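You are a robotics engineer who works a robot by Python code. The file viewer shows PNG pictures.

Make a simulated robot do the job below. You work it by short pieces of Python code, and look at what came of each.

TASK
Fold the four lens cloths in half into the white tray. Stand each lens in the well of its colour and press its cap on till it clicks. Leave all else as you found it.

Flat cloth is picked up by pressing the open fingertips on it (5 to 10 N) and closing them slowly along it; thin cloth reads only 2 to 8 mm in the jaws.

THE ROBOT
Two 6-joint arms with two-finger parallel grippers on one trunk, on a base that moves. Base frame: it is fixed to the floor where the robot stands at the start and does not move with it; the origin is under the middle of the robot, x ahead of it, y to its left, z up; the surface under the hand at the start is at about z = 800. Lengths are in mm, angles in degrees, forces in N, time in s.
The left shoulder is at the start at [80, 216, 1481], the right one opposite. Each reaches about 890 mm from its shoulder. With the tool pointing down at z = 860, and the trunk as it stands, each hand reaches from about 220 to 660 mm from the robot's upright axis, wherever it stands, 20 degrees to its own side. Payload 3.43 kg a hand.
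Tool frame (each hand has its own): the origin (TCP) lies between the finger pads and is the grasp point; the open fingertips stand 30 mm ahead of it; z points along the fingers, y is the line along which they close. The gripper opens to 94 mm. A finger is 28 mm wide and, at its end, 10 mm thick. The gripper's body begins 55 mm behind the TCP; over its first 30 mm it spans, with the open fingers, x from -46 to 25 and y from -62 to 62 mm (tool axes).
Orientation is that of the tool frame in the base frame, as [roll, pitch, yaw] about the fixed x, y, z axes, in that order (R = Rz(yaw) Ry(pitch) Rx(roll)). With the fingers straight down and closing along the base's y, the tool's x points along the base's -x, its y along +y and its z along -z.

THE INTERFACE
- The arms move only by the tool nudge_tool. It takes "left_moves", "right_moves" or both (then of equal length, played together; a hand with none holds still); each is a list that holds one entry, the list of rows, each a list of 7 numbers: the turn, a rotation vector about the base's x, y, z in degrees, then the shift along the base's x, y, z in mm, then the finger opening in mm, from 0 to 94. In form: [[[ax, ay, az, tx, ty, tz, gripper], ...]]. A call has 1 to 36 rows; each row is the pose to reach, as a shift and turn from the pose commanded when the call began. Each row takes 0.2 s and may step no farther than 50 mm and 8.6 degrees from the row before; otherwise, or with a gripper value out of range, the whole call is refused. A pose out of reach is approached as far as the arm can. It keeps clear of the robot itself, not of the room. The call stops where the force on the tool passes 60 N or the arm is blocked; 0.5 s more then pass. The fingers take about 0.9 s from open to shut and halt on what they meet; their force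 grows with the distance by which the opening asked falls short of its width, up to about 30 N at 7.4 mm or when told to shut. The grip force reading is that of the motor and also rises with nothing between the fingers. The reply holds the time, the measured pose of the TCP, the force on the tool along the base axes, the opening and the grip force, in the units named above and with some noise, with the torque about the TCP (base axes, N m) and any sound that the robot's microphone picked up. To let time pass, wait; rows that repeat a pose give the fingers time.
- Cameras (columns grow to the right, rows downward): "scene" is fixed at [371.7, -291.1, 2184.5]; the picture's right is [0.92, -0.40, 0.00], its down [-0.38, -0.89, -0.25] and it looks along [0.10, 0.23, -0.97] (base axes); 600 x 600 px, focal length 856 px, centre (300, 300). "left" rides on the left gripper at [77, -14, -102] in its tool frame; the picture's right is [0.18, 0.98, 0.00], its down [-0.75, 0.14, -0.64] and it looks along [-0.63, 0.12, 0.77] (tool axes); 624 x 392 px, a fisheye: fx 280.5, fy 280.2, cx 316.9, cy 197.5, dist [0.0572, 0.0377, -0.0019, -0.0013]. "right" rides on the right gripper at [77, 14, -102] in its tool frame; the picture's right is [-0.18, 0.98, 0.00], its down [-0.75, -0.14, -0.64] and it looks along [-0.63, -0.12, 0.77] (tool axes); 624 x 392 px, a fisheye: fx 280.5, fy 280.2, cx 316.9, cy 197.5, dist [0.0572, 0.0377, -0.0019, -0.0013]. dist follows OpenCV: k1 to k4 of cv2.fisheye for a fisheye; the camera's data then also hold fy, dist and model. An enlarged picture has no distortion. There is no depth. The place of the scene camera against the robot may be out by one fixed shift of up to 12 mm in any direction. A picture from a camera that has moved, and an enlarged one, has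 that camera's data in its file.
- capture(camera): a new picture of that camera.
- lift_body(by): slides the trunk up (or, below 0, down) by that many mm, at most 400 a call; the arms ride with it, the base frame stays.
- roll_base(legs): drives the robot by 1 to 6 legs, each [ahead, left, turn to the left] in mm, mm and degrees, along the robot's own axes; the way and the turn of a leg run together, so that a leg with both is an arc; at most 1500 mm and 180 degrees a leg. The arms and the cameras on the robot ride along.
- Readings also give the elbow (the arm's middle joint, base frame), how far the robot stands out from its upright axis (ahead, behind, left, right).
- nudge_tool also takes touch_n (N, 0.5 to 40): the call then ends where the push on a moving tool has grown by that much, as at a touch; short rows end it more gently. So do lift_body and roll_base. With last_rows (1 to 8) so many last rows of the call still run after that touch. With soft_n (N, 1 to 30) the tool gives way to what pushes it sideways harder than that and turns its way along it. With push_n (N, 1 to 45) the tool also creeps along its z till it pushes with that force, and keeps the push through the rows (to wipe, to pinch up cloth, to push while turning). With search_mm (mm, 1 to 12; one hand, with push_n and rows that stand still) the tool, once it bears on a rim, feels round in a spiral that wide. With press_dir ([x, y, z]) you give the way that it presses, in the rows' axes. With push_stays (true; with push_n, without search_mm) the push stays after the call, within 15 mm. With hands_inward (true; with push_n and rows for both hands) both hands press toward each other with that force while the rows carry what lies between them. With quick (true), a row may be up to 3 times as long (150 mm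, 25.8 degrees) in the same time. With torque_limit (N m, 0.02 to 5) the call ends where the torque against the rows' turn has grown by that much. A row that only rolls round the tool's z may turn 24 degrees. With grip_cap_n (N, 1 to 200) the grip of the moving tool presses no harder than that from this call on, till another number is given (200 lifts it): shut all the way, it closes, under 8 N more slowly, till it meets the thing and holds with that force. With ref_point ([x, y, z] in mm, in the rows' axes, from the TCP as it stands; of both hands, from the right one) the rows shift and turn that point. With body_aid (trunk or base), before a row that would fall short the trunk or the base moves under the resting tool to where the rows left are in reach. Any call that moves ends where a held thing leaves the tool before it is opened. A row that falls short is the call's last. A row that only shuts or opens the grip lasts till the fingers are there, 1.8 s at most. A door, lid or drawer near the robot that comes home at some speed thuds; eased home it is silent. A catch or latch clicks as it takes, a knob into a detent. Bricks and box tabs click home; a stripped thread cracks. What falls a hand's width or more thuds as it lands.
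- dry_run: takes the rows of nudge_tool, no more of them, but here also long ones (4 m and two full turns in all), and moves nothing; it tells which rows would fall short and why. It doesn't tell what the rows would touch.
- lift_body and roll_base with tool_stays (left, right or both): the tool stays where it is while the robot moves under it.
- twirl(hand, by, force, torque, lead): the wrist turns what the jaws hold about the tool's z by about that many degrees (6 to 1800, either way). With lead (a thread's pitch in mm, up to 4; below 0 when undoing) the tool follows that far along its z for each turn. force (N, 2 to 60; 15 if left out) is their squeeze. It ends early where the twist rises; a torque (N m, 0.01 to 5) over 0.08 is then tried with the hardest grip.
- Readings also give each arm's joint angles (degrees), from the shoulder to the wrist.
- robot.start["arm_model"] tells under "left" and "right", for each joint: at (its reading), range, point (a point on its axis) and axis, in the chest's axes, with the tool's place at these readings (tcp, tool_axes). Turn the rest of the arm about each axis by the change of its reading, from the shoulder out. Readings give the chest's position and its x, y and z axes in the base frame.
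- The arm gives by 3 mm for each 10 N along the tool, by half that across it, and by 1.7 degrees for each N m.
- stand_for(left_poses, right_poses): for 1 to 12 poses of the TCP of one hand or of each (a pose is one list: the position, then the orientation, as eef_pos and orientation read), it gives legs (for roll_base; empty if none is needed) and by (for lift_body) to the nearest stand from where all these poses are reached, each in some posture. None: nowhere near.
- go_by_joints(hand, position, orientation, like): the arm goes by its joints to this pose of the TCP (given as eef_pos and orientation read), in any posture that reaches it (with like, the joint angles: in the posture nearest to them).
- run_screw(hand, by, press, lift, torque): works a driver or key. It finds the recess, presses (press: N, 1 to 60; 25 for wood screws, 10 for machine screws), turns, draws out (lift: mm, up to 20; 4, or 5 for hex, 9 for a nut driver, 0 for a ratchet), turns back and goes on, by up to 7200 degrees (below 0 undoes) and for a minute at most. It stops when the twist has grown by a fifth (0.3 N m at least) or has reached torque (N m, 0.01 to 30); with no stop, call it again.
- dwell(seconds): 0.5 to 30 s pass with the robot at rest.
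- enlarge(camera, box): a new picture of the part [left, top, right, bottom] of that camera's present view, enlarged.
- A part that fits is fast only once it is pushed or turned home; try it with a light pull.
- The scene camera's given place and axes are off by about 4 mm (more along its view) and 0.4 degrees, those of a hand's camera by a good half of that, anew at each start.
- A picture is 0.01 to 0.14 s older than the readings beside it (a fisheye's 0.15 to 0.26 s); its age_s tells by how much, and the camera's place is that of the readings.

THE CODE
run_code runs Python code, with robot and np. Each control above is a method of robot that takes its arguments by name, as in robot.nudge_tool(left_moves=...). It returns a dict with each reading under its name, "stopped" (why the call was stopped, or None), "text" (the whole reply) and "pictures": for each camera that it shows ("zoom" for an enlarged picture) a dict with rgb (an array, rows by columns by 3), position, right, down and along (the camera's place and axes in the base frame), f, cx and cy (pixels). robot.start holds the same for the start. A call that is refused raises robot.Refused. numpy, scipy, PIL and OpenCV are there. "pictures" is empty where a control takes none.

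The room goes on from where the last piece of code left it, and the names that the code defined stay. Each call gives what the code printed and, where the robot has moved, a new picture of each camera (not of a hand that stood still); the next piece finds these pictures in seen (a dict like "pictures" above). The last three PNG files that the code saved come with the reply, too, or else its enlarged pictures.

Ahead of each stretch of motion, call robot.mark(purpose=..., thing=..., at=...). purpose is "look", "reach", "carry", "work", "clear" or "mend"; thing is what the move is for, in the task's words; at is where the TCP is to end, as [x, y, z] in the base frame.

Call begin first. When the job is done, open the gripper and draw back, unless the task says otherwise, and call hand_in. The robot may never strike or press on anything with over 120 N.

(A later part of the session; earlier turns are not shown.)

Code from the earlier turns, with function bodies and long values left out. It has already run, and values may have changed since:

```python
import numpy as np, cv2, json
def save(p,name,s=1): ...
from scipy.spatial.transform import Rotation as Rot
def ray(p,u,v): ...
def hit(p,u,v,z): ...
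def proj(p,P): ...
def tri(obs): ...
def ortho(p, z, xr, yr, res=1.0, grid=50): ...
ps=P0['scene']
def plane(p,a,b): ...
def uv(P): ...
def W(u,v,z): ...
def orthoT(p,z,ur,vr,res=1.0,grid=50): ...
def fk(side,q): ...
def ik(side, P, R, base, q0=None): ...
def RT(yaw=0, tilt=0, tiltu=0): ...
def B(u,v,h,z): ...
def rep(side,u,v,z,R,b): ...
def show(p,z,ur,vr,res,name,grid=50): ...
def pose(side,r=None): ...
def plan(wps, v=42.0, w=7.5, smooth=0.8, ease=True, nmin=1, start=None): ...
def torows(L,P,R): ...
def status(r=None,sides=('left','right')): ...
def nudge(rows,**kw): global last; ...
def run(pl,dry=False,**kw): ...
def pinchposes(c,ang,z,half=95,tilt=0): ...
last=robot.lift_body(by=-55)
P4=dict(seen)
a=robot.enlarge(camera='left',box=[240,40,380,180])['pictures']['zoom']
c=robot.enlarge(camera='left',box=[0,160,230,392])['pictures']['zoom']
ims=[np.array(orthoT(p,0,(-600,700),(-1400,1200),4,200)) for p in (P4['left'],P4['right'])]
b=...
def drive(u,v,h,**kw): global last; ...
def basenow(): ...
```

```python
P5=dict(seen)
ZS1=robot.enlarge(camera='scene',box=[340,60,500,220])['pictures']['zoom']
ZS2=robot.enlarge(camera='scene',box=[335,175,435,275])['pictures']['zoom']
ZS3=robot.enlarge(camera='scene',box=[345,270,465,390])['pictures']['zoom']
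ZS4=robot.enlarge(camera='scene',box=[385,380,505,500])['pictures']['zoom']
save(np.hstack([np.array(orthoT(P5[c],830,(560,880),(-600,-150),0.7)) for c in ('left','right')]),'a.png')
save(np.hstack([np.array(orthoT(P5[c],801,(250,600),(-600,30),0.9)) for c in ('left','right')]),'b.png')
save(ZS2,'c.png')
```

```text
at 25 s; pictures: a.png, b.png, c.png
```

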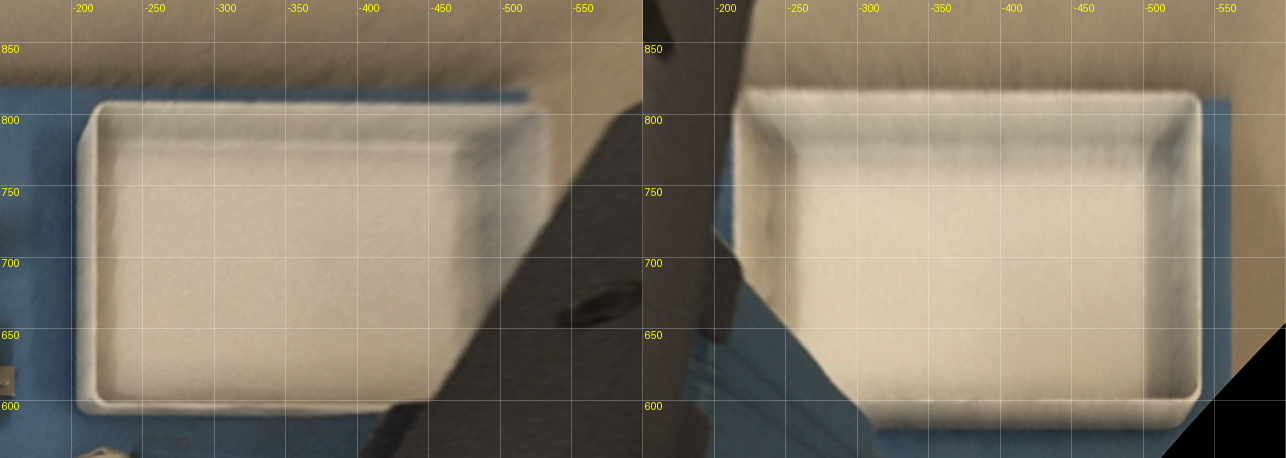

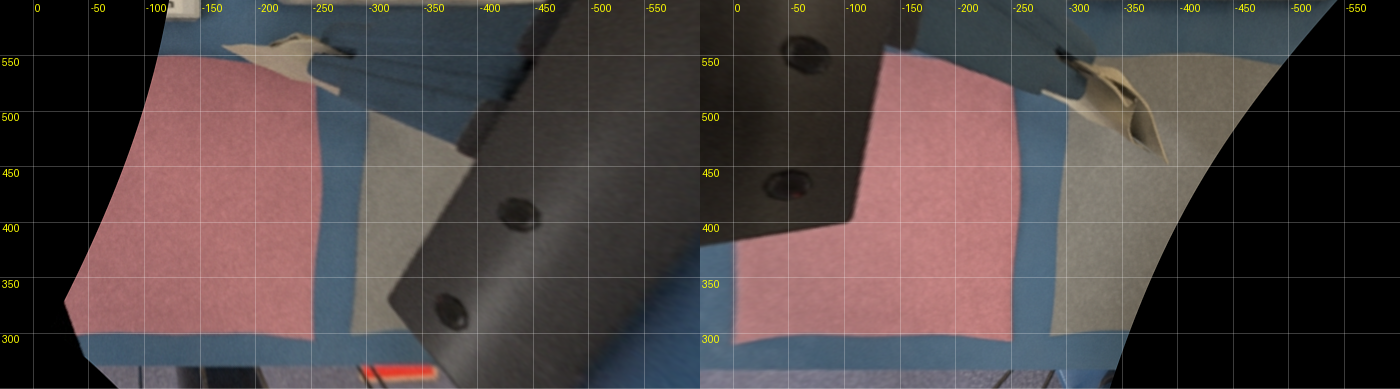

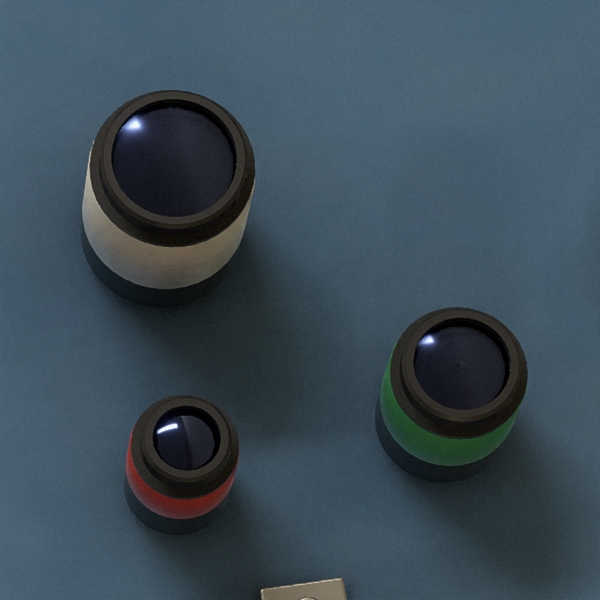

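```python
def tipposes(u,vc,z,tilt,ang=0,half=95.5):
    p=pinchposes((u,vc),ang,z,half,tilt)
    return {s:(p[s][0]-30*p[s][1][:,2],p[s][1]) for s in p}
def seq(items):
    # items: (poses, grip, speed)
    return {s:[(*it[0][s],*it[1:]) for it in items] for s in items[0][0]}
def checkik(pl,step=2):
    b=basenow();worst=0
    for s in pl:
        q=last[s+'_joint angles']
        for i,(P,R,g) in enumerate(pl[s]):
            if i%step and i!=len(pl[s])-1: continue
            q,e,el=ik(s,P,R,b,q)
            if e>1: print('IK',s,i,round(e,1),q.round())
VC=-377
def layitems(zf,u0=783):
    return [(tipposes(u0,VC,zf+114,24),0,25),(tipposes(u0-13,VC,zf+100,25),0,14),(tipposes(u0-41,VC,zf+78,27),0,14),(tipposes(u0-71,VC,zf+48,29),0,14),(tipposes(u0-95,VC,zf+24,30),0,14),(tipposes(u0-111,VC,zf+13,30),0,12)]
it=[(tipposes(600,-335,962,17,-10),0,30),(tipposes(740,VC,958,22),0,30),(tipposes(783,VC,935,24),0,18)]
pl=plan(seq(it+layitems(803)));checkik(pl);run(pl,dry=True)
print([round(np.linalg.norm(a[0]-b[0]),1) for a,b in zip(pl['left'],pl['right'])])
```

```text
27 every row is in reach
[np.float64(190.6), np.float64(190.2), np.float64(190.0), np.float64(190.1), np.float64(190.5), np.float64(190.5), np.float64(190.4), np.float64(190.3), np.float64(190.4), np.float64(190.6), np.float64(190.9), np.float64(191.0), np.float64(191.0), np.float64(191.0), np.float64(191.0), np.float64(191.0), np.float64(191.0), np.float64(191.0), np.float64(191.0), np.float64(191.0), np.float64(191.0), np.float64(191.0), np.float64(191.0), np.float64(191.0), np.float64(191.0), np.float64(191.0), np.float64(191.0)]
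at 25 s; pictures: scene
```

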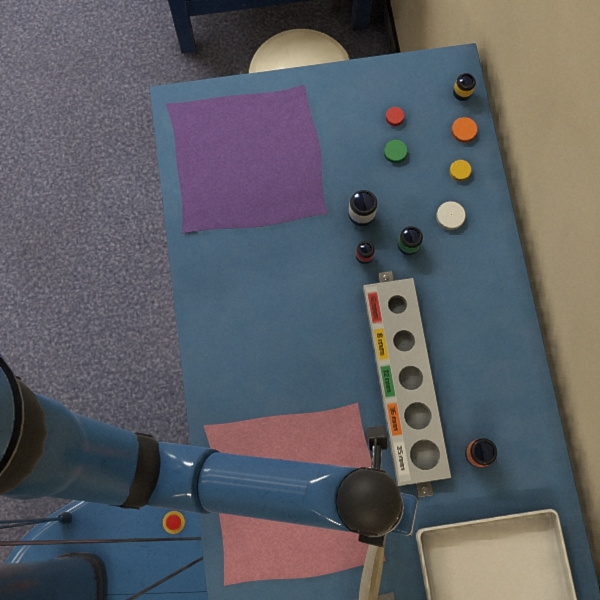

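```python
run(plan(seq(it)));status()
a=robot.enlarge(camera='left',box=[220,10,420,210])['pictures']['zoom']
b=robot.enlarge(camera='right',box=[220,10,420,210])['pictures']['zoom']
c=robot.enlarge(camera='scene',box=[410,430,580,600])['pictures']['zoom']
save(np.hstack([a['rgb'],b['rgb']]),'a.png');save(c,'b.png')
```

```text
left uvz [ 770.9 -279.6  962.1] z_t [ 0.405 -0.002 -0.914] F [-1.6, -1.4, -0.8] w 2.3 gf 30.6 q [-15.9, 39.2, 0.0, 54.1, -9.4, -71.2, -66.2]
right uvz [ 771.1 -470.   962.4] z_t [ 0.407 -0.004 -0.914] F [-1.8, -0.1, -0.2] w 2.6 gf 30.1 q [-8.4, 40.7, 0.0, 51.5, -1.0, -68.2, -88.2]
stopped None | t: 28.1 ; left joints allow a turn about the tool's z of: [100.0, -230.0] ; right joints allow a turn about the tool's z of: [260.0, -80.0] ; robot x, y, heading: [-23.0, -266.9, -21.7] ; chest position: [-19.6, -268.1, 1425.8]
at 28 s; pictures: scene, right, left, a.png, b.png
```

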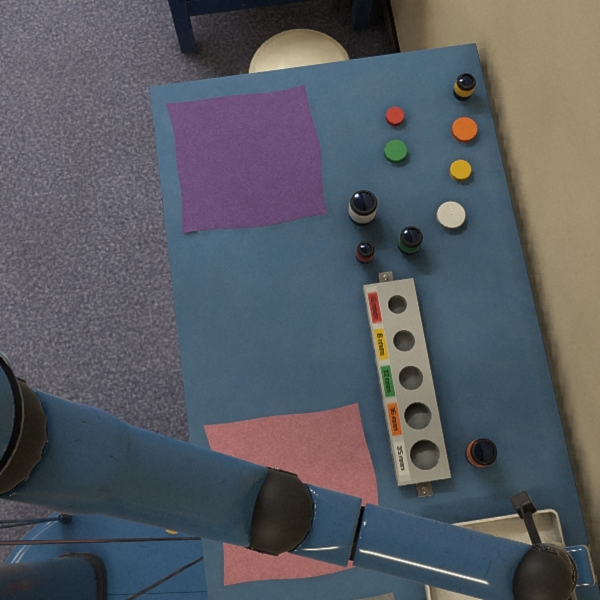

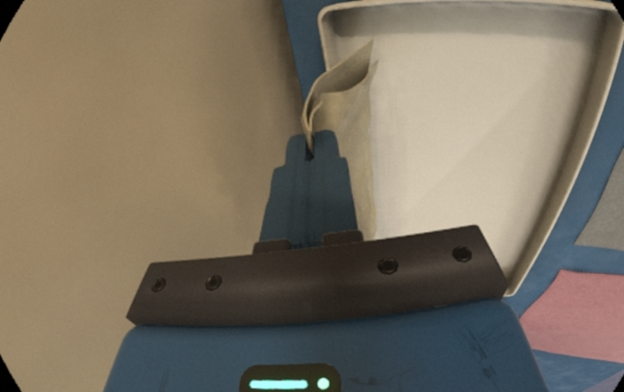

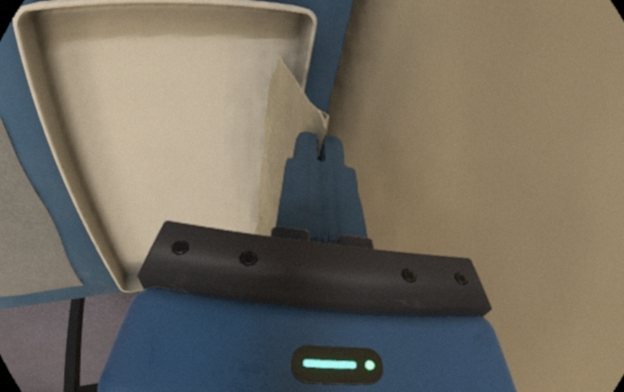

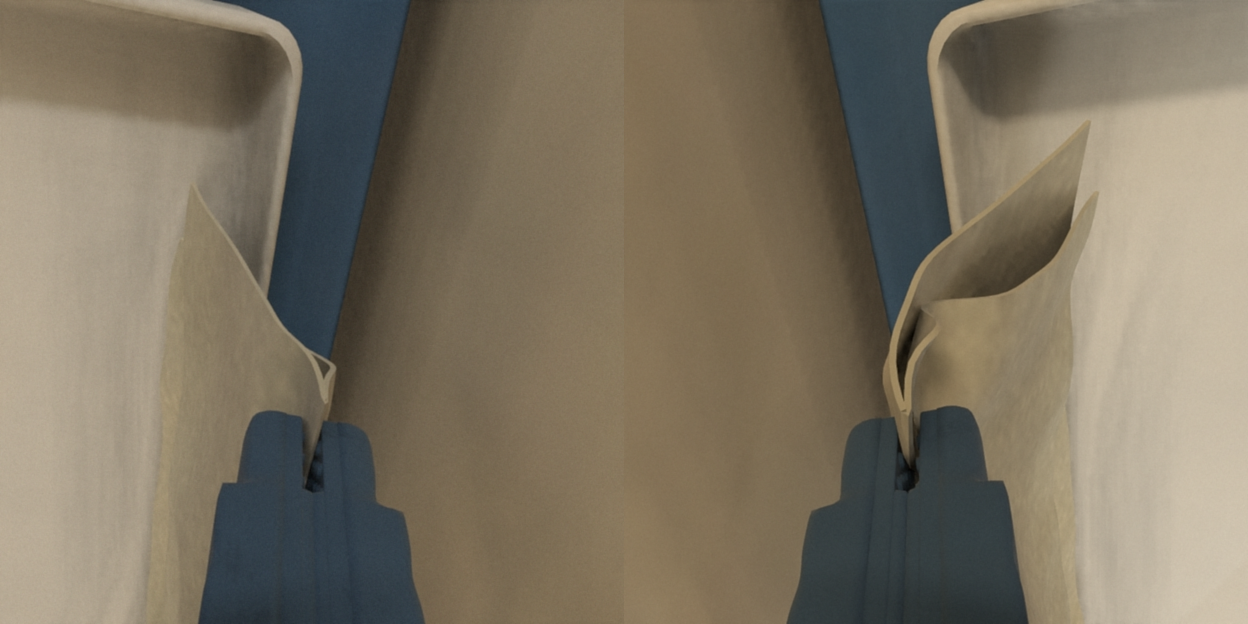

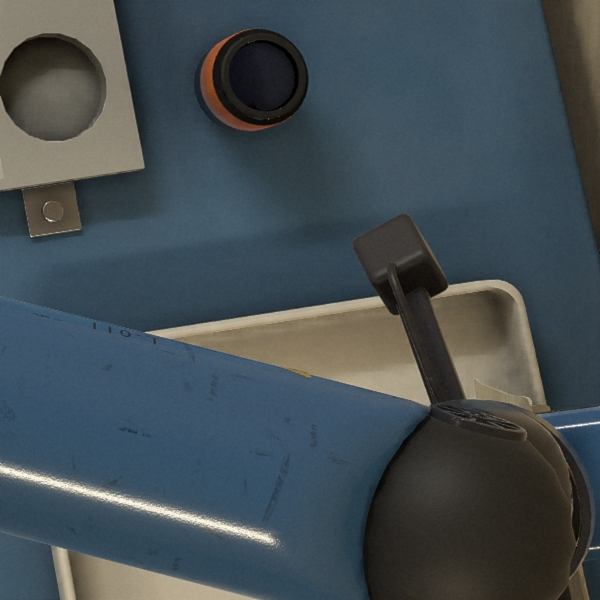

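```python
print(uv(hit(seen['left'],281,57,825)),uv(hit(seen['right'],372,41,825)))
run(plan(seq(layitems(803,781))),touch_n=10);status()
def handz(box=[200,10,440,250]):
    a=robot.enlarge(camera='left',box=box)['pictures']['zoom']
    b=robot.enlarge(camera='right',box=box)['pictures']['zoom']
    save(np.hstack([a['rgb'],b['rgb']]),'hz.png');return a,b
handz();
```

```text
[ 793.81132642 -256.17451295  825.        ] [ 776.10972563 -507.03512694  825.        ]
left uvz [ 655.  -281.8  842.9] z_t [ 0.502  0.002 -0.865] F [2.2, -2.8, 0.4] w 2.3 gf 29.4 q [-22.7, 17.5, 0.0, 66.4, -16.9, -58.2, -55.0]
right uvz [ 654.9 -472.9  842.1] z_t [ 0.503  0.005 -0.864] F [-0.2, -0.2, 0.4] w 2.6 gf 29.4 q [-8.3, 15.8, 0.0, 68.6, -0.7, -54.1, -87.8]
stopped None | t: 36.6 ; left joints allow a turn about the tool's z of: [110.0, -220.0] ; right joints allow a turn about the tool's z of: [260.0, -80.0] ; robot x, y, heading: [-23.0, -266.9, -21.7] ; chest position: [-19.5, -268.1, 1425.8]
at 37 s; pictures: scene, right, left, hz.png
```

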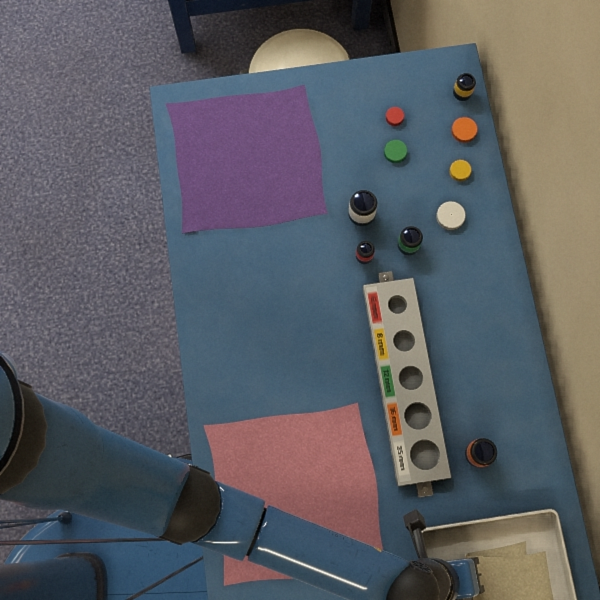

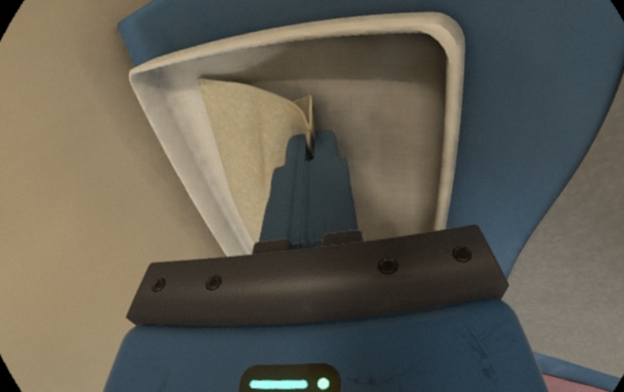

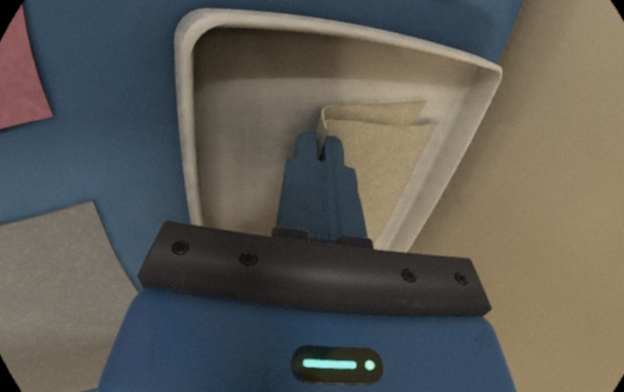

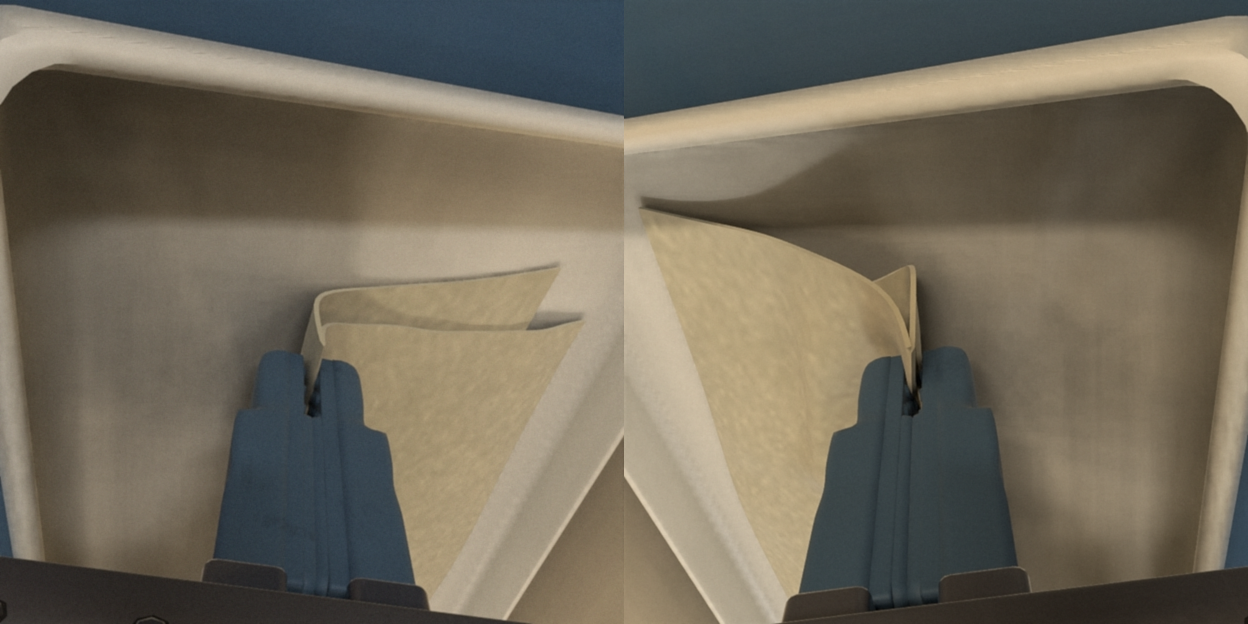

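```python
a,b=handz()
print(uv(hit(a,559,265,804)),uv(hit(a,583,320,807)),uv(hit(b,640-624,208,807)))
c=robot.enlarge(camera='scene',box=[440,500,590,600])['pictures']['zoom']
save(c,'b.png')
show(seen['left'],805,(590,830),(-420,-190),0.4,'c.png')
```

```text
[ 765.18076596 -255.63385699  804.        ] [ 787.15550933 -273.80179012  807.        ] [ 760.92681246 -517.2993447   807.        ]
at 37 s; pictures: hz.png, b.png, c.png
```

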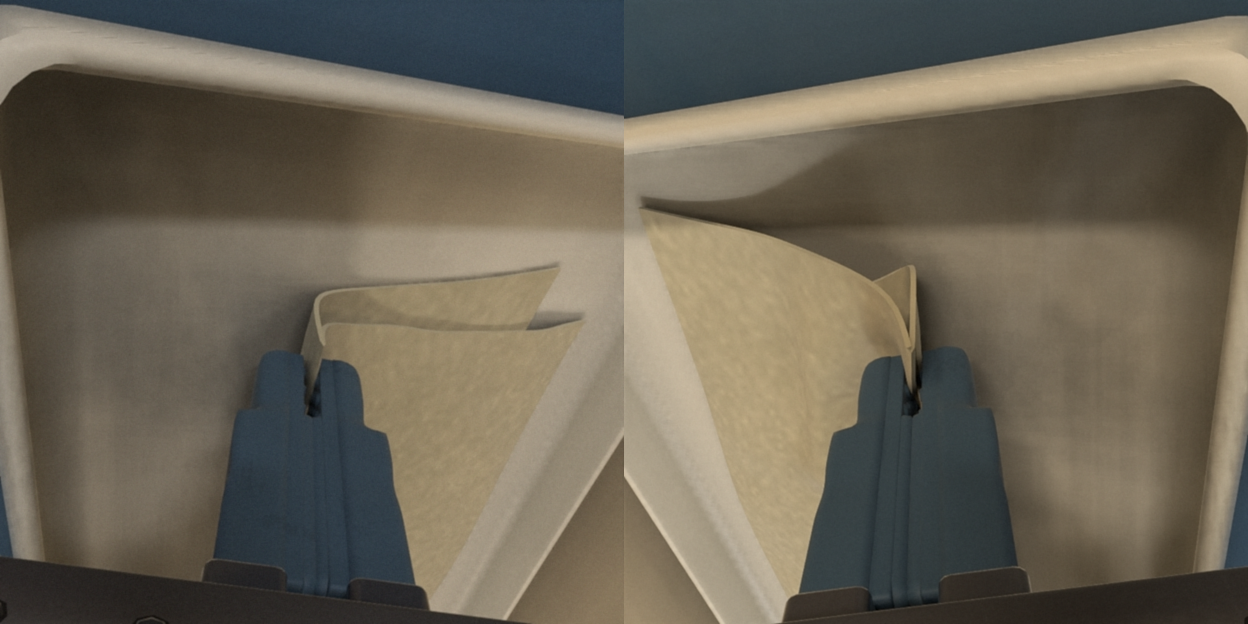

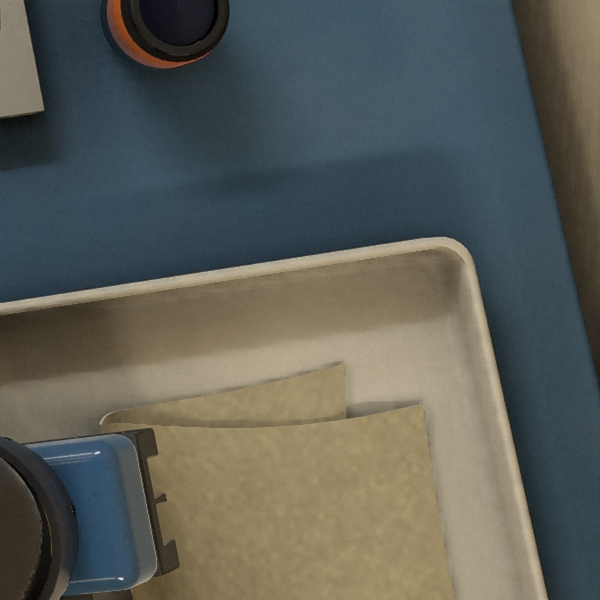

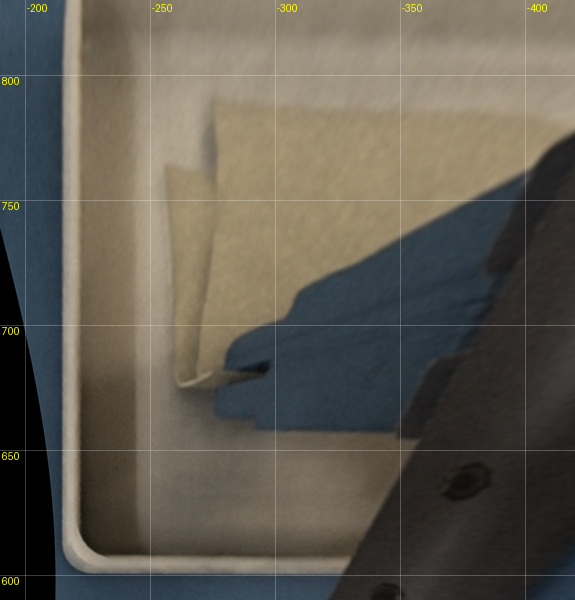

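```python
run(plan(seq([(tipposes(654,VC,814,30,half=96.5),0,7)]),smooth=0.5));status()
a,b=handz()
show(seen['left'],805,(590,830),(-420,-190),0.4,'c.png')
```

```text
left uvz [ 639.  -281.3  839.7] z_t [ 0.503 -0.    -0.864] F [1.6, -2.8, -1.1] w 2.3 gf 29.6 q [-23.7, 14.9, 0.0, 69.4, -17.2, -58.9, -54.2]
right uvz [ 638.6 -473.5  840.4] z_t [ 0.503 -0.001 -0.864] F [-1.4, -0.2, 1.0] w 2.8 gf 29.8 q [-8.4, 12.9, 0.0, 72.3, -1.2, -55.1, -87.6]
stopped None | t: 37.7 ; left joints allow a turn about the tool's z of: [110.0, -220.0] ; right joints allow a turn about the tool's z of: [260.0, -80.0] ; robot x, y, heading: [-22.9, -266.9, -21.7] ; chest position: [-19.5, -268.0, 1425.8]
at 38 s; pictures: scene, right, left, hz.png, c.png
```

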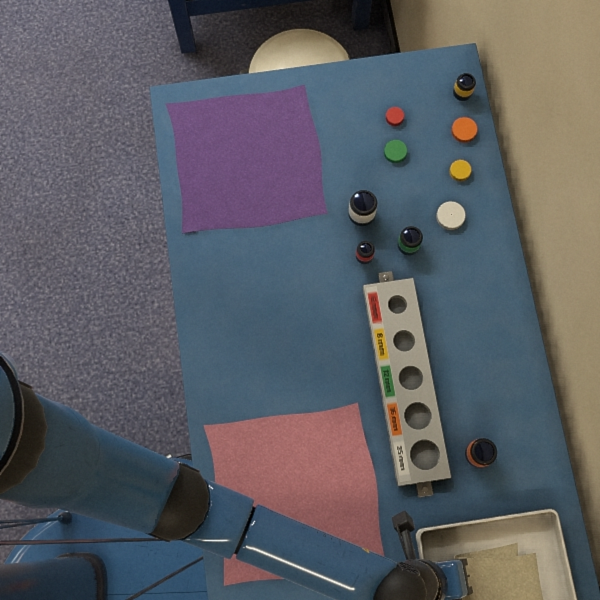

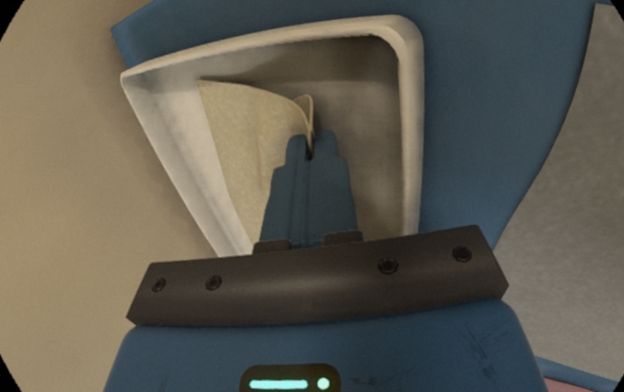

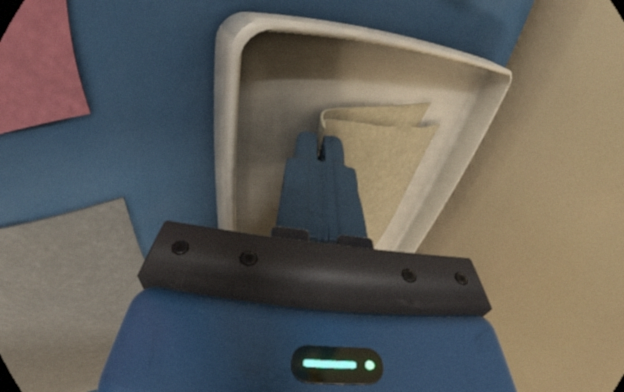

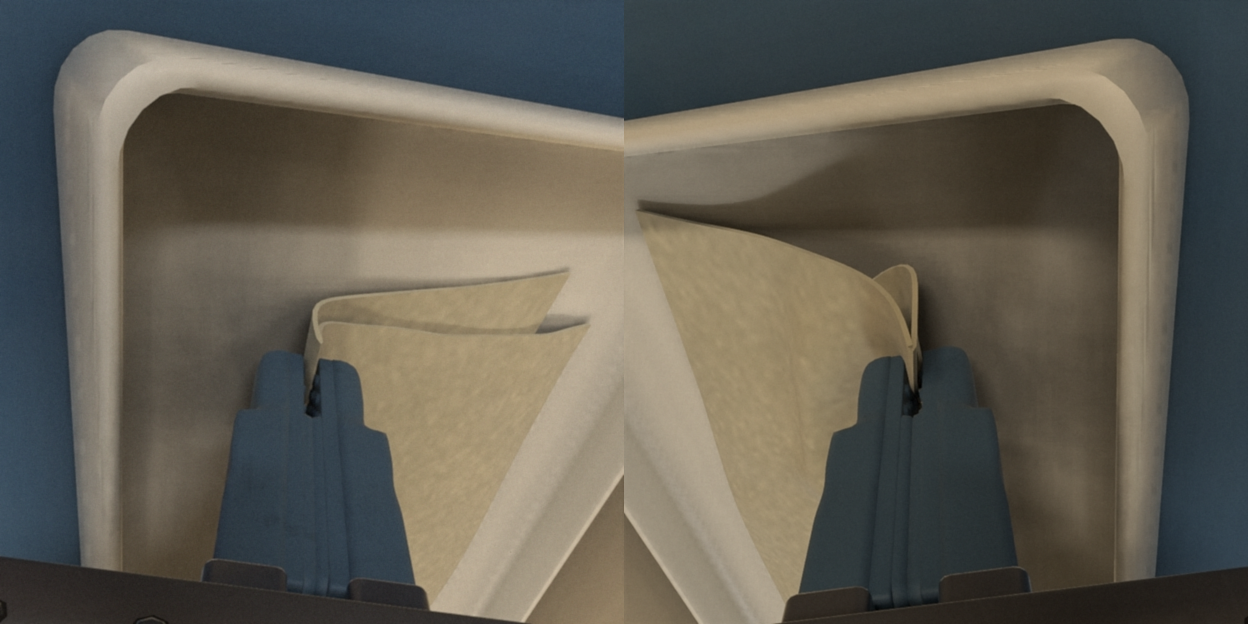

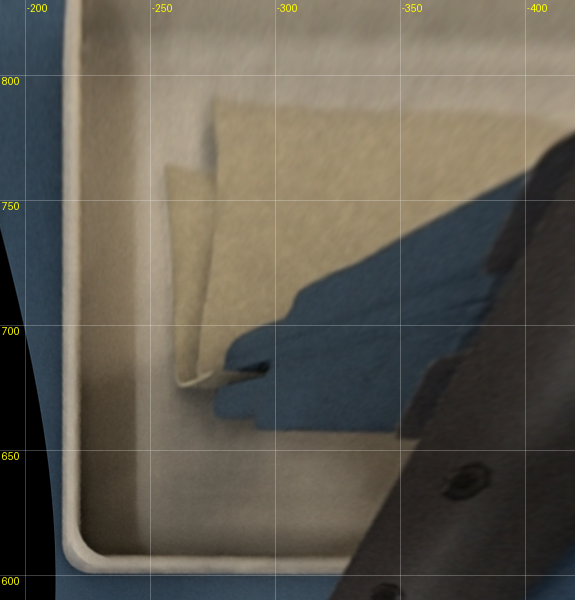

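```python
print(uv(hit(a,570,270,804)),uv(hit(a,590,322,807)))
robot.mark(purpose='clear',thing='beige lens cloth',at=tipposes(625,VC,900,25)['left'][0].tolist())
rel=[(tipposes(652,VC,817,30,half=96.5),18,1.5),(tipposes(640,VC,835,30,half=96.5),24,9),(tipposes(622,VC,900,24,half=96.5),40,22)]
pl=plan(seq(rel),smooth=0.6)
print([ (uv(p+30*R[:,2]).round(1).tolist(),round(g,1)) for p,R,g in pl['left']])
```

```text
[ 751.33903232 -255.84344276  804.        ] [ 770.80268205 -272.8961417   807.        ]
[([653.7, -281.2, 814.3], 3.2), ([653.0, -280.9, 815.4], 9.2), ([651.8, -280.6, 817.3], 15.4), ([648.5, -280.5, 822.2], 19.5), ([643.9, -280.5, 829.5], 22.1), ([638.8, -280.5, 841.1], 25.4), ([633.3, -280.5, 859.3], 30.0), ([627.8, -280.5, 879.2], 34.9), ([623.4, -280.5, 894.9], 38.7), ([622.0, -280.5, 900.0], np.float64(40.0))]
at 38 s; pictures: none, as the robot has not moved
```

```python
def release(ut,zt,half=96.5,vc=None,ang=0):
    vc=VC if vc is None else vc
    st={s:(*pose(s),14.) for s in ('left','right')}
    rel=[(tipposes(ut-14,vc,zt+21,30,ang,half),24,9),(tipposes(ut-32,vc,zt+100,22,ang,half),40,25)]
    pl=plan(seq(rel),smooth=0.6,start=st)
    pl={s:[st[s]]+pl[s] for s in pl}
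    return run(pl)
release(654,814);status()
a,b=handz([150,0,470,260])
c=robot.enlarge(camera='scene',box=[410,480,590,600])['pictures']['zoom'];save(c,'b.png')
save(np.hstack([np.array(orthoT(p,806,(590,830),(-560,-200),0.55)) for p in (a,b)]),'c.png')
```

```text
left uvz [ 610.9 -279.3  941.9] z_t [ 0.373 -0.006 -0.928] F [-0.3, -1.6, -1.3] w 39.3 gf 0.1 q [-23.4, 13.9, 0.0, 91.7, -10.5, -86.2, -61.2]
right uvz [ 611.3 -473.4  941.8] z_t [ 0.371 -0.    -0.928] F [-0.1, -1.0, -1.5] w 38.7 gf 0.1 q [-8.5, 12.6, 0.0, 93.5, -0.8, -84.2, -88.4]
stopped None | t: 40.4 ; left joints allow a turn about the tool's z of: [110.0, -230.0] ; right joints allow a turn about the tool's z of: [260.0, -80.0] ; robot x, y, heading: [-23.0, -266.9, -21.7] ; chest position: [-19.7, -268.0, 1425.8]
at 40 s; pictures: scene, right, left, hz.png, b.png, c.png
```

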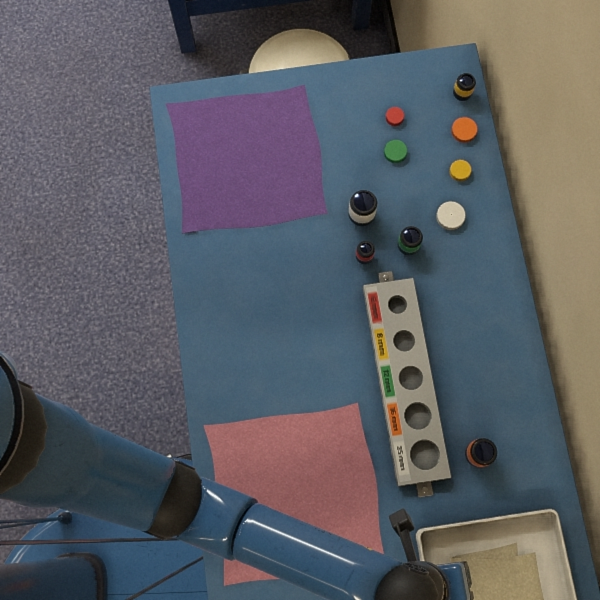

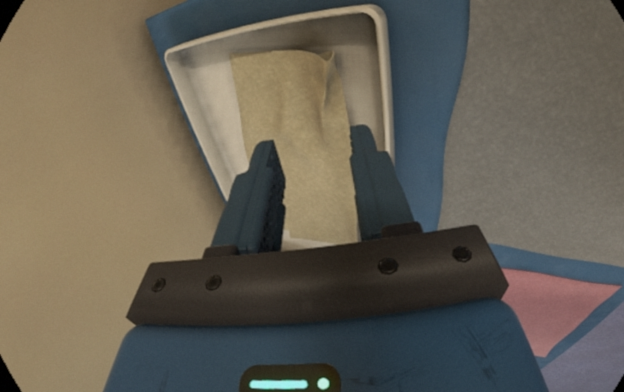

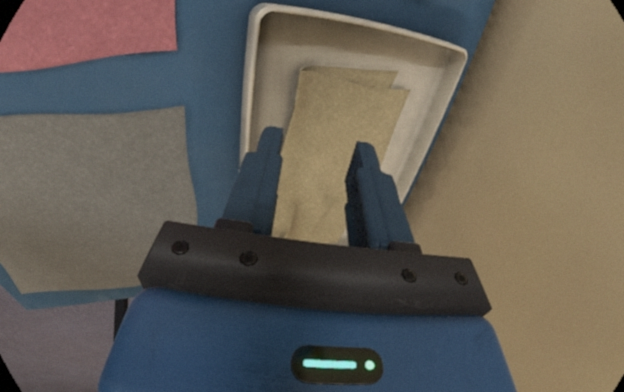

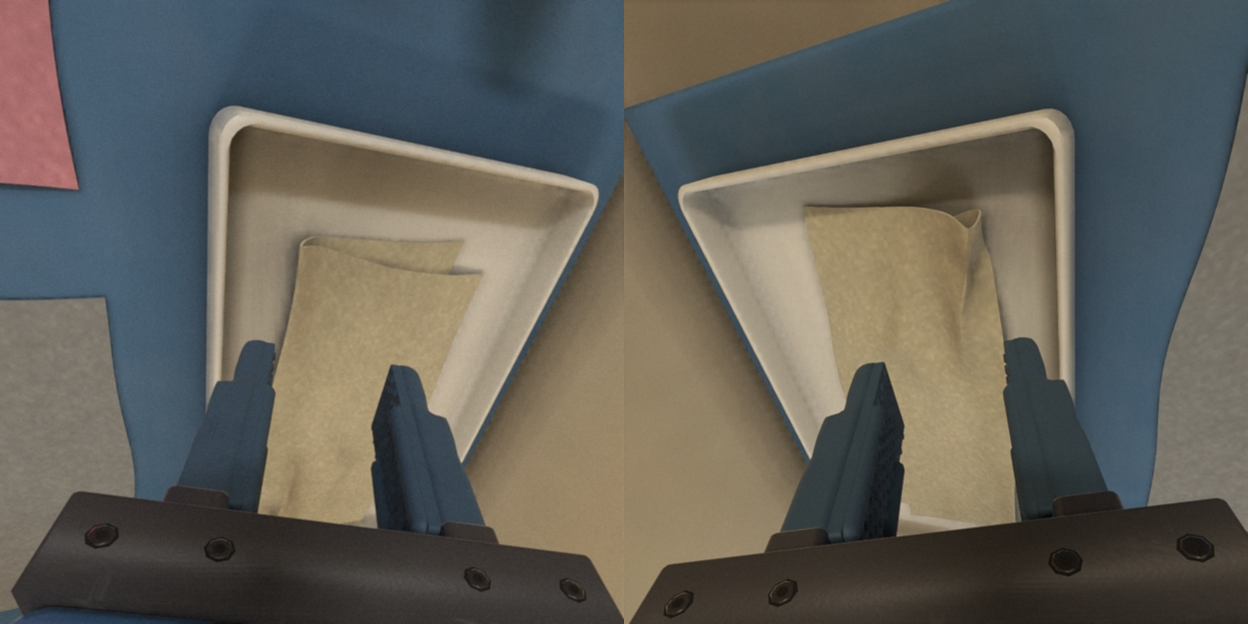

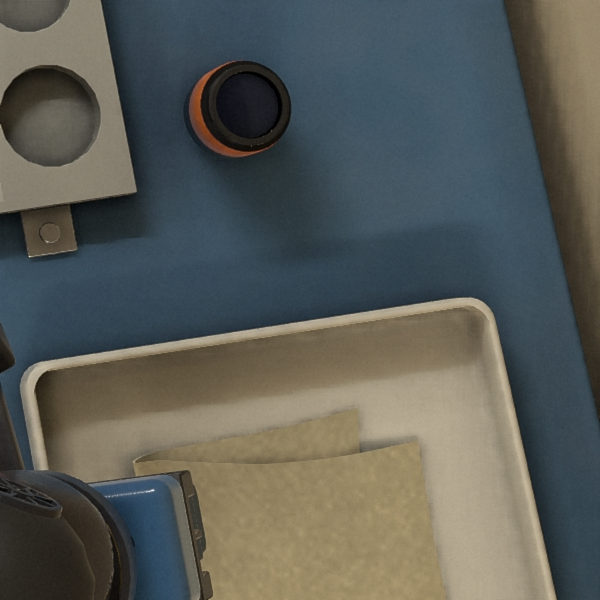

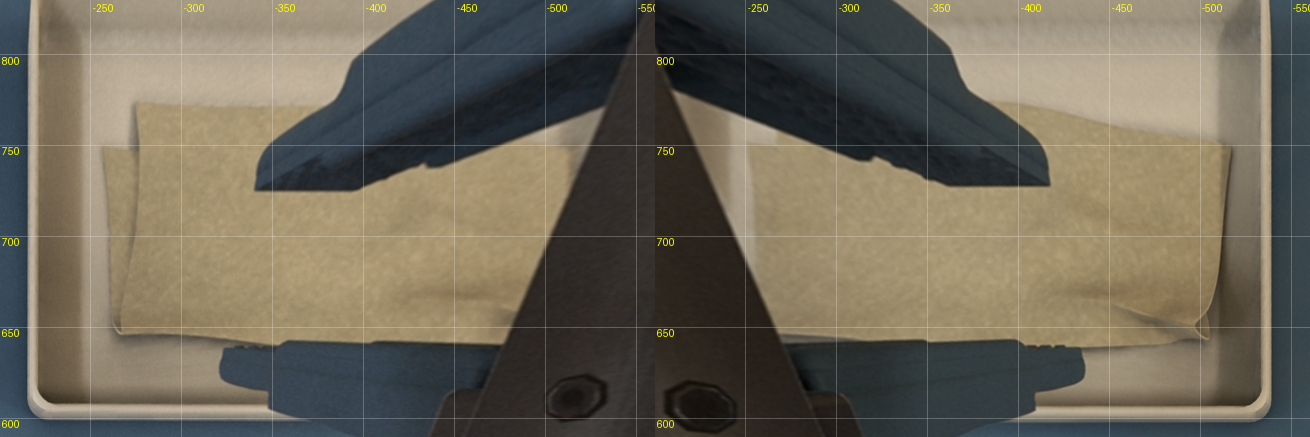

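```python
def tip1(side,u,v,z,tilt,ang=0,tiltu=0):
    R=RT((-90 if side=='left' else 90)+ang,tilt,tiltu);return {side:(W(u,v,z)-30*R[:,2],R)}
pl=plan(seq([(tip1('left',680,-296,850,18),0,22),(tip1('left',694,-298,814,18),0,10)]))
checkik(pl)
robot.mark(purpose='mend',thing='beige lens cloth',at=tip1('left',672,-292,808,18)['left'][0].tolist())
run(pl);status(sides=['left'])
nudge({'left':[[0,0,0,0,0,0,0]]*5},push_n=4);status(sides=['left'])
P,R=pose('left');print(uv(P+30*R[:,2]))
nudge({'left':[[0,0,0,*(W(-10,3,0)*k/4),0] for k in (1,2,3,4)]},push_n=4);status(sides=['left'])
a,b=handz([200,10,480,290])
save(np.hstack([np.array(orthoT(p,806,(590,830),(-560,-200),0.55)) for p in (a,b)]),'c.png')
```

```text
left uvz [ 684.3 -298.5  842.3] z_t [ 0.311  0.003 -0.951] F [0.3, -2.3, 1.2] w 0.0 gf 24.2 q [-20.7, 31.3, 0.0, 47.5, -9.4, -62.9, -59.7]
stopped None | t: 42.9 ; left joints allow a turn about the tool's z of: [110.0, -230.0] ; robot x, y, heading: [-23.0, -266.9, -21.7] ; chest position: [-19.7, -267.9, 1425.8]
left uvz [ 685.2 -298.7  839.8] z_t [ 0.311  0.002 -0.951] F [-0.3, -1.3, 1.3] w 0.0 gf 23.6 q [-20.7, 31.7, 0.0, 46.3, -9.4, -62.1, -59.5]
stopped None | t: 44.1 ; left joints allow a turn about the tool's z of: [110.0, -230.0] ; robot x, y, heading: [-22.9, -266.9, -21.7] ; chest position: [-19.6, -268.0, 1425.8]
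[ 694.48773147 -298.69534174  811.28457148]
left uvz [ 676.9 -295.7  837.6] z_t [ 0.312  0.002 -0.95 ] F [2.0, -1.3, 3.5] w 0.0 gf 23.9 q [-20.8, 29.7, 0.0, 49.3, -9.4, -63.1, -59.5]
stopped None | t: 45.3 ; left joints allow a turn about the tool's z of: [110.0, -230.0] ; robot x, y, heading: [-22.9, -266.9, -21.7] ; chest position: [-19.9, -267.8, 1425.8]
at 45 s; pictures: scene, left, hz.png, c.png
```

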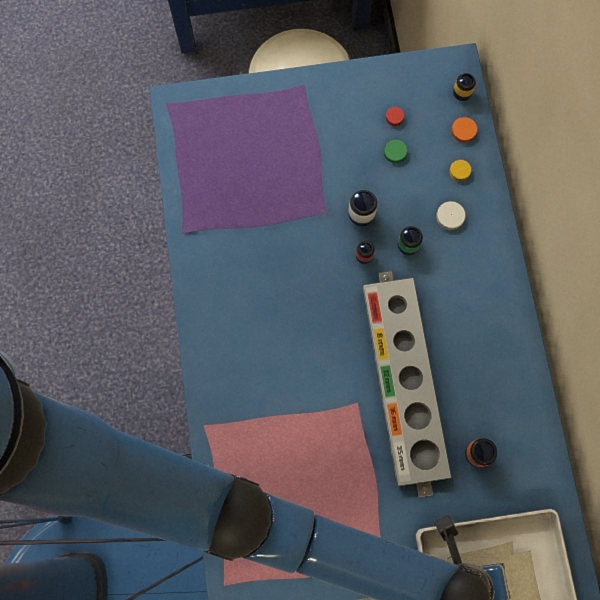

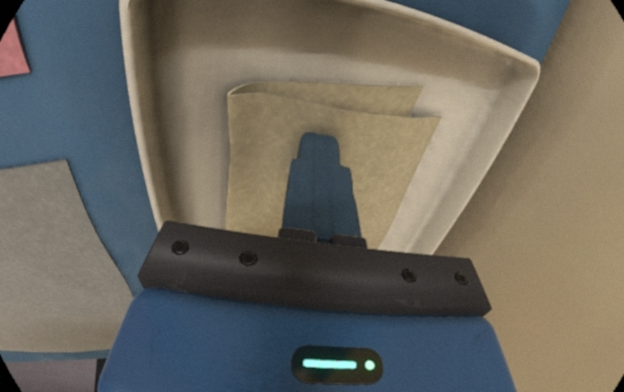

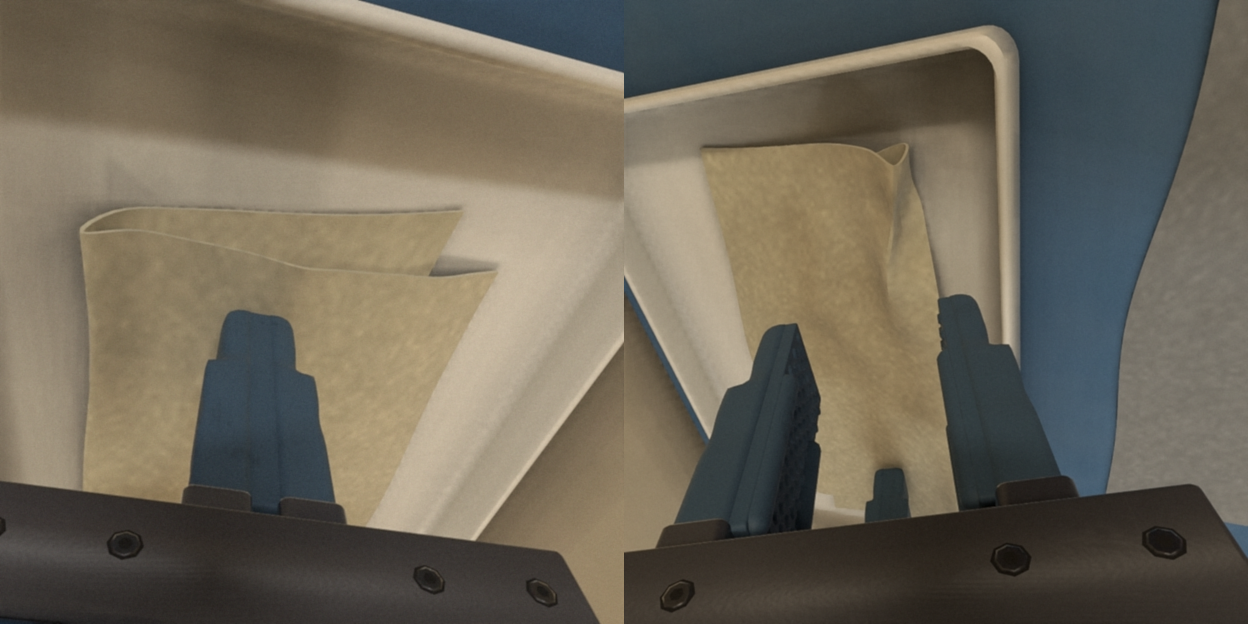

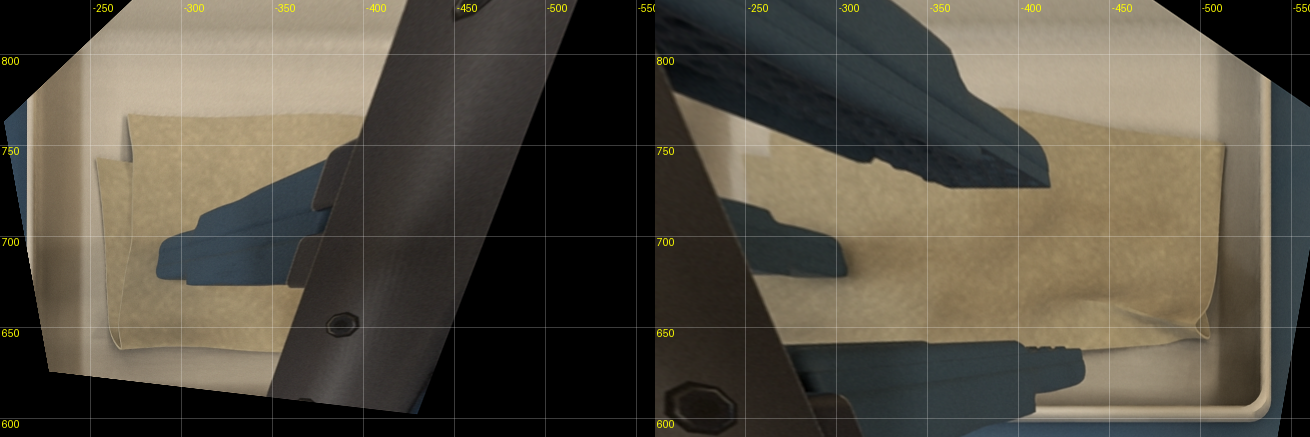

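```python
def RT2(yaw,tx=0):
    # tool down; tx: turn about the line across the closing direction (>0: fingers point to the far finger's side)
    return Rot.from_euler('z',yaw,degrees=True).as_matrix()@RT(-90,tx)
bx=basenow()
for cz in (1426,1380,1350,1330,1310):
    b=(bx[0],bx[1],bx[2],cz)
    print(cz,rep('left',708,-264,835,RT2(17,-1.5),b))
    for name,u,vc,z,t in [('pink',420,-128,830,0),('pinkup',480,-128,975,20),('grayup',480,-420,975,20)]:
        print('   ',name,rep('left',u,vc+105,z,RT(-90,t),b),'|',rep('right',u,vc-105,z,RT(90,t),b))
a=robot.enlarge(camera='left',box=[220,50,460,200])['pictures']['zoom']
show(a,805,(610,800),(-330,-210),0.2,'a.png',10)
```

```text
1426 l e=21 q=[-13, 51, 12, 1, -61, -54] elbow=[437, -162, 1225]
    pink l e=0 q=[14, -13, 105, 0, -91, -98] elbow=[105, -65, 1065] | r e=0 q=[-45, 9, 81, 0, -90, -51] elbow=[172, -431, 1073]
    pinkup l e=0 q=[15, -12, 128, 3, -96, -97] elbow=[110, -65, 1064] | r e=0 q=[-46, 9, 104, -13, -98, -54] elbow=[174, -427, 1074]
    grayup l e=0 q=[-38, 4, 111, -14, -100, -50] elbow=[194, -102, 1067] | r e=0 q=[0, -4, 120, 2, -96, -96] elbow=[110, -488, 1062]
1380 l e=3 q=[-13, 54, 12, 1, -68, -53] elbow=[449, -167, 1200]
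    pink l e=0 q=[14, -13, 113, 0, -99, -98] elbow=[104, -65, 1019] | r e=0 q=[-45, 8, 90, 0, -98, -51] elbow=[170, -432, 1027]
    pinkup l e=0 q=[15, -9, 134, 3, -105, -97] elbow=[131, -62, 1016] | r e=0 q=[-46, 12, 110, -13, -105, -56] elbow=[186, -417, 1033]
    grayup l e=0 q=[-38, 7, 117, -15, -108, -52] elbow=[207, -114, 1024] | r e=0 q=[0, -1, 126, 2, -105, -96] elbow=[130, -491, 1017]
1350 l e=0 q=[-13, 47, 33, 1, -81, -53] elbow=[425, -158, 1132]
    pink l e=0 q=[14, -13, 118, 0, -105, -98] elbow=[106, -65, 989] | r e=0 q=[-45, 9, 95, 0, -103, -51] elbow=[172, -431, 997]
    pinkup l e=0 q=[15, -6, 137, 3, -111, -96] elbow=[149, -59, 986] | r e=0 q=[-46, 14, 113, -13, -111, -57] elbow=[196, -409, 1007]
    grayup l e=0 q=[-38, 9, 120, -15, -113, -53] elbow=[217, -124, 998] | r e=0 q=[0, 1, 129, 3, -111, -96] elbow=[147, -493, 989]
1330 l e=0 q=[-13, 45, 40, 1, -87, -53] elbow=[418, -156, 1102]
    pink l e=0 q=[14, -12, 121, 0, -109, -98] elbow=[110, -64, 968] | r e=0 q=[-45, 9, 98, 0, -107, -51] elbow=[174, -429, 978]
    pinkup l e=2 q=[15, -4, 140, 3, -115, -96] elbow=[161, -58, 966] | r e=0 q=[-46, 16, 114, -14, -114, -58] elbow=[204, -402, 991]
    grayup l e=6 q=[-38, 10, 122, -16, -115, -54] elbow=[221, -128, 979] | r e=0 q=[0, 4, 131, 3, -115, -95] elbow=[160, -494, 971]
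1310 l e=0 q=[-13, 44, 45, 1, -91, -53] elbow=[415, -154, 1077]
    pink l e=0 q=[14, -12, 124, 0, -112, -98] elbow=[115, -64, 948] | r e=0 q=[-45, 10, 101, 0, -110, -51] elbow=[177, -427, 959]
    pinkup l e=13 q=[15, -4, 142, 3, -115, -96] elbow=[162, -57, 946] | r e=7 q=[-46, 17, 116, -14, -115, -59] elbow=[208, -399, 973]
    grayup l e=16 q=[-38, 10, 124, -16, -115, -55] elbow=[222, -130, 960] | r e=10 q=[0, 4, 133, 3, -115, -95] elbow=[162, -495, 951]
at 45 s; pictures: a.png
```

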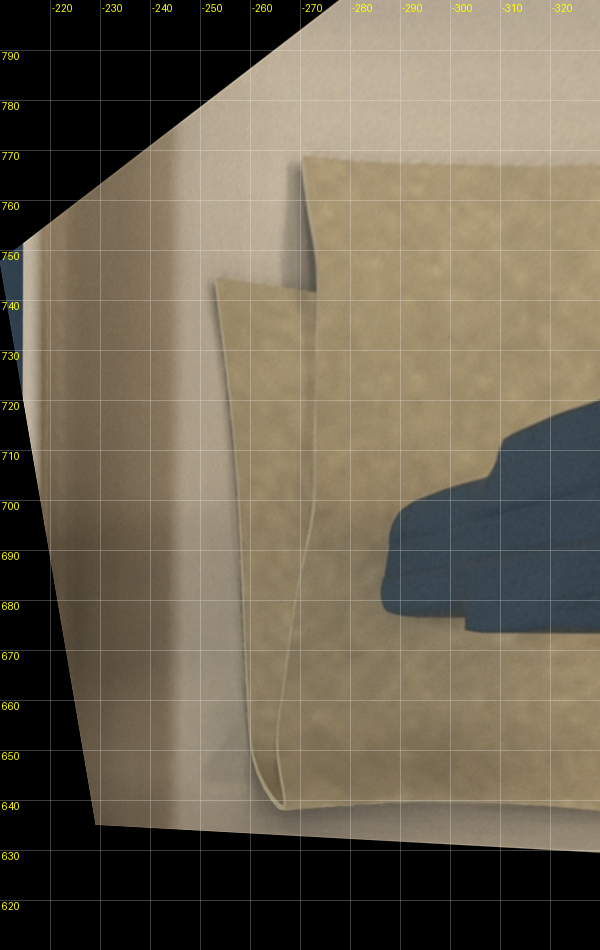

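```python
robot.mark(purpose='mend',thing='beige lens cloth',at=W(708,-264,835).tolist())
run(plan(seq([(tip1('left',690,-292,822,17),0,12),(tip1('left',700,-275,828,10,8),25,14)]),smooth=0.6))
last=robot.lift_body(by=-70,tool_stays='both');status()
pl=plan({'left':[(W(708,-264,842),RT2(17.6,-1.5),36,12)]},smooth=0.6);checkik(pl);run(pl);status(sides=['left'])
a=robot.enlarge(camera='left',box=[220,50,440,230])['pictures']['zoom']
show(a,805,(610,800),(-330,-210),0.2,'a.png',10);save(a,'b.png')
```

```text
left uvz [ 694.1 -274.8  856.3] z_t [ 0.174 -0.002 -0.985] F [0.9, -0.7, 1.3] w 24.9 gf 0.0 q [-16.6, 33.0, 0.0, 61.2, -3.9, -84.9, -58.8]
right uvz [ 611.2 -473.6  941.8] z_t [ 0.371 -0.    -0.928] F [1.0, -0.5, -1.3] w 38.7 gf 0.1 q [-8.4, 15.4, 0.0, 102.5, -0.7, -96.1, -88.6]
stopped None | t: 48.3 ; robot x, y, heading: [-22.9, -266.9, -21.7] ; chest position: [-19.5, -268.1, 1355.9]
left uvz [ 708.5 -263.7  841.9] z_t [-0.029 -0.006 -1.   ] F [0.5, -2.4, 0.3] w 34.9 gf 0.1 q [-13.4, 46.3, 0.0, 34.8, 0.9, -82.6, -52.7]
stopped None | t: 49.3 ; left joints allow a turn about the tool's z of: [120.0, -220.0] ; robot x, y, heading: [-22.9, -266.9, -21.7] ; chest position: [-19.4, -268.0, 1356.0]
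at 49 s; pictures: scene, left, a.png, b.png
```

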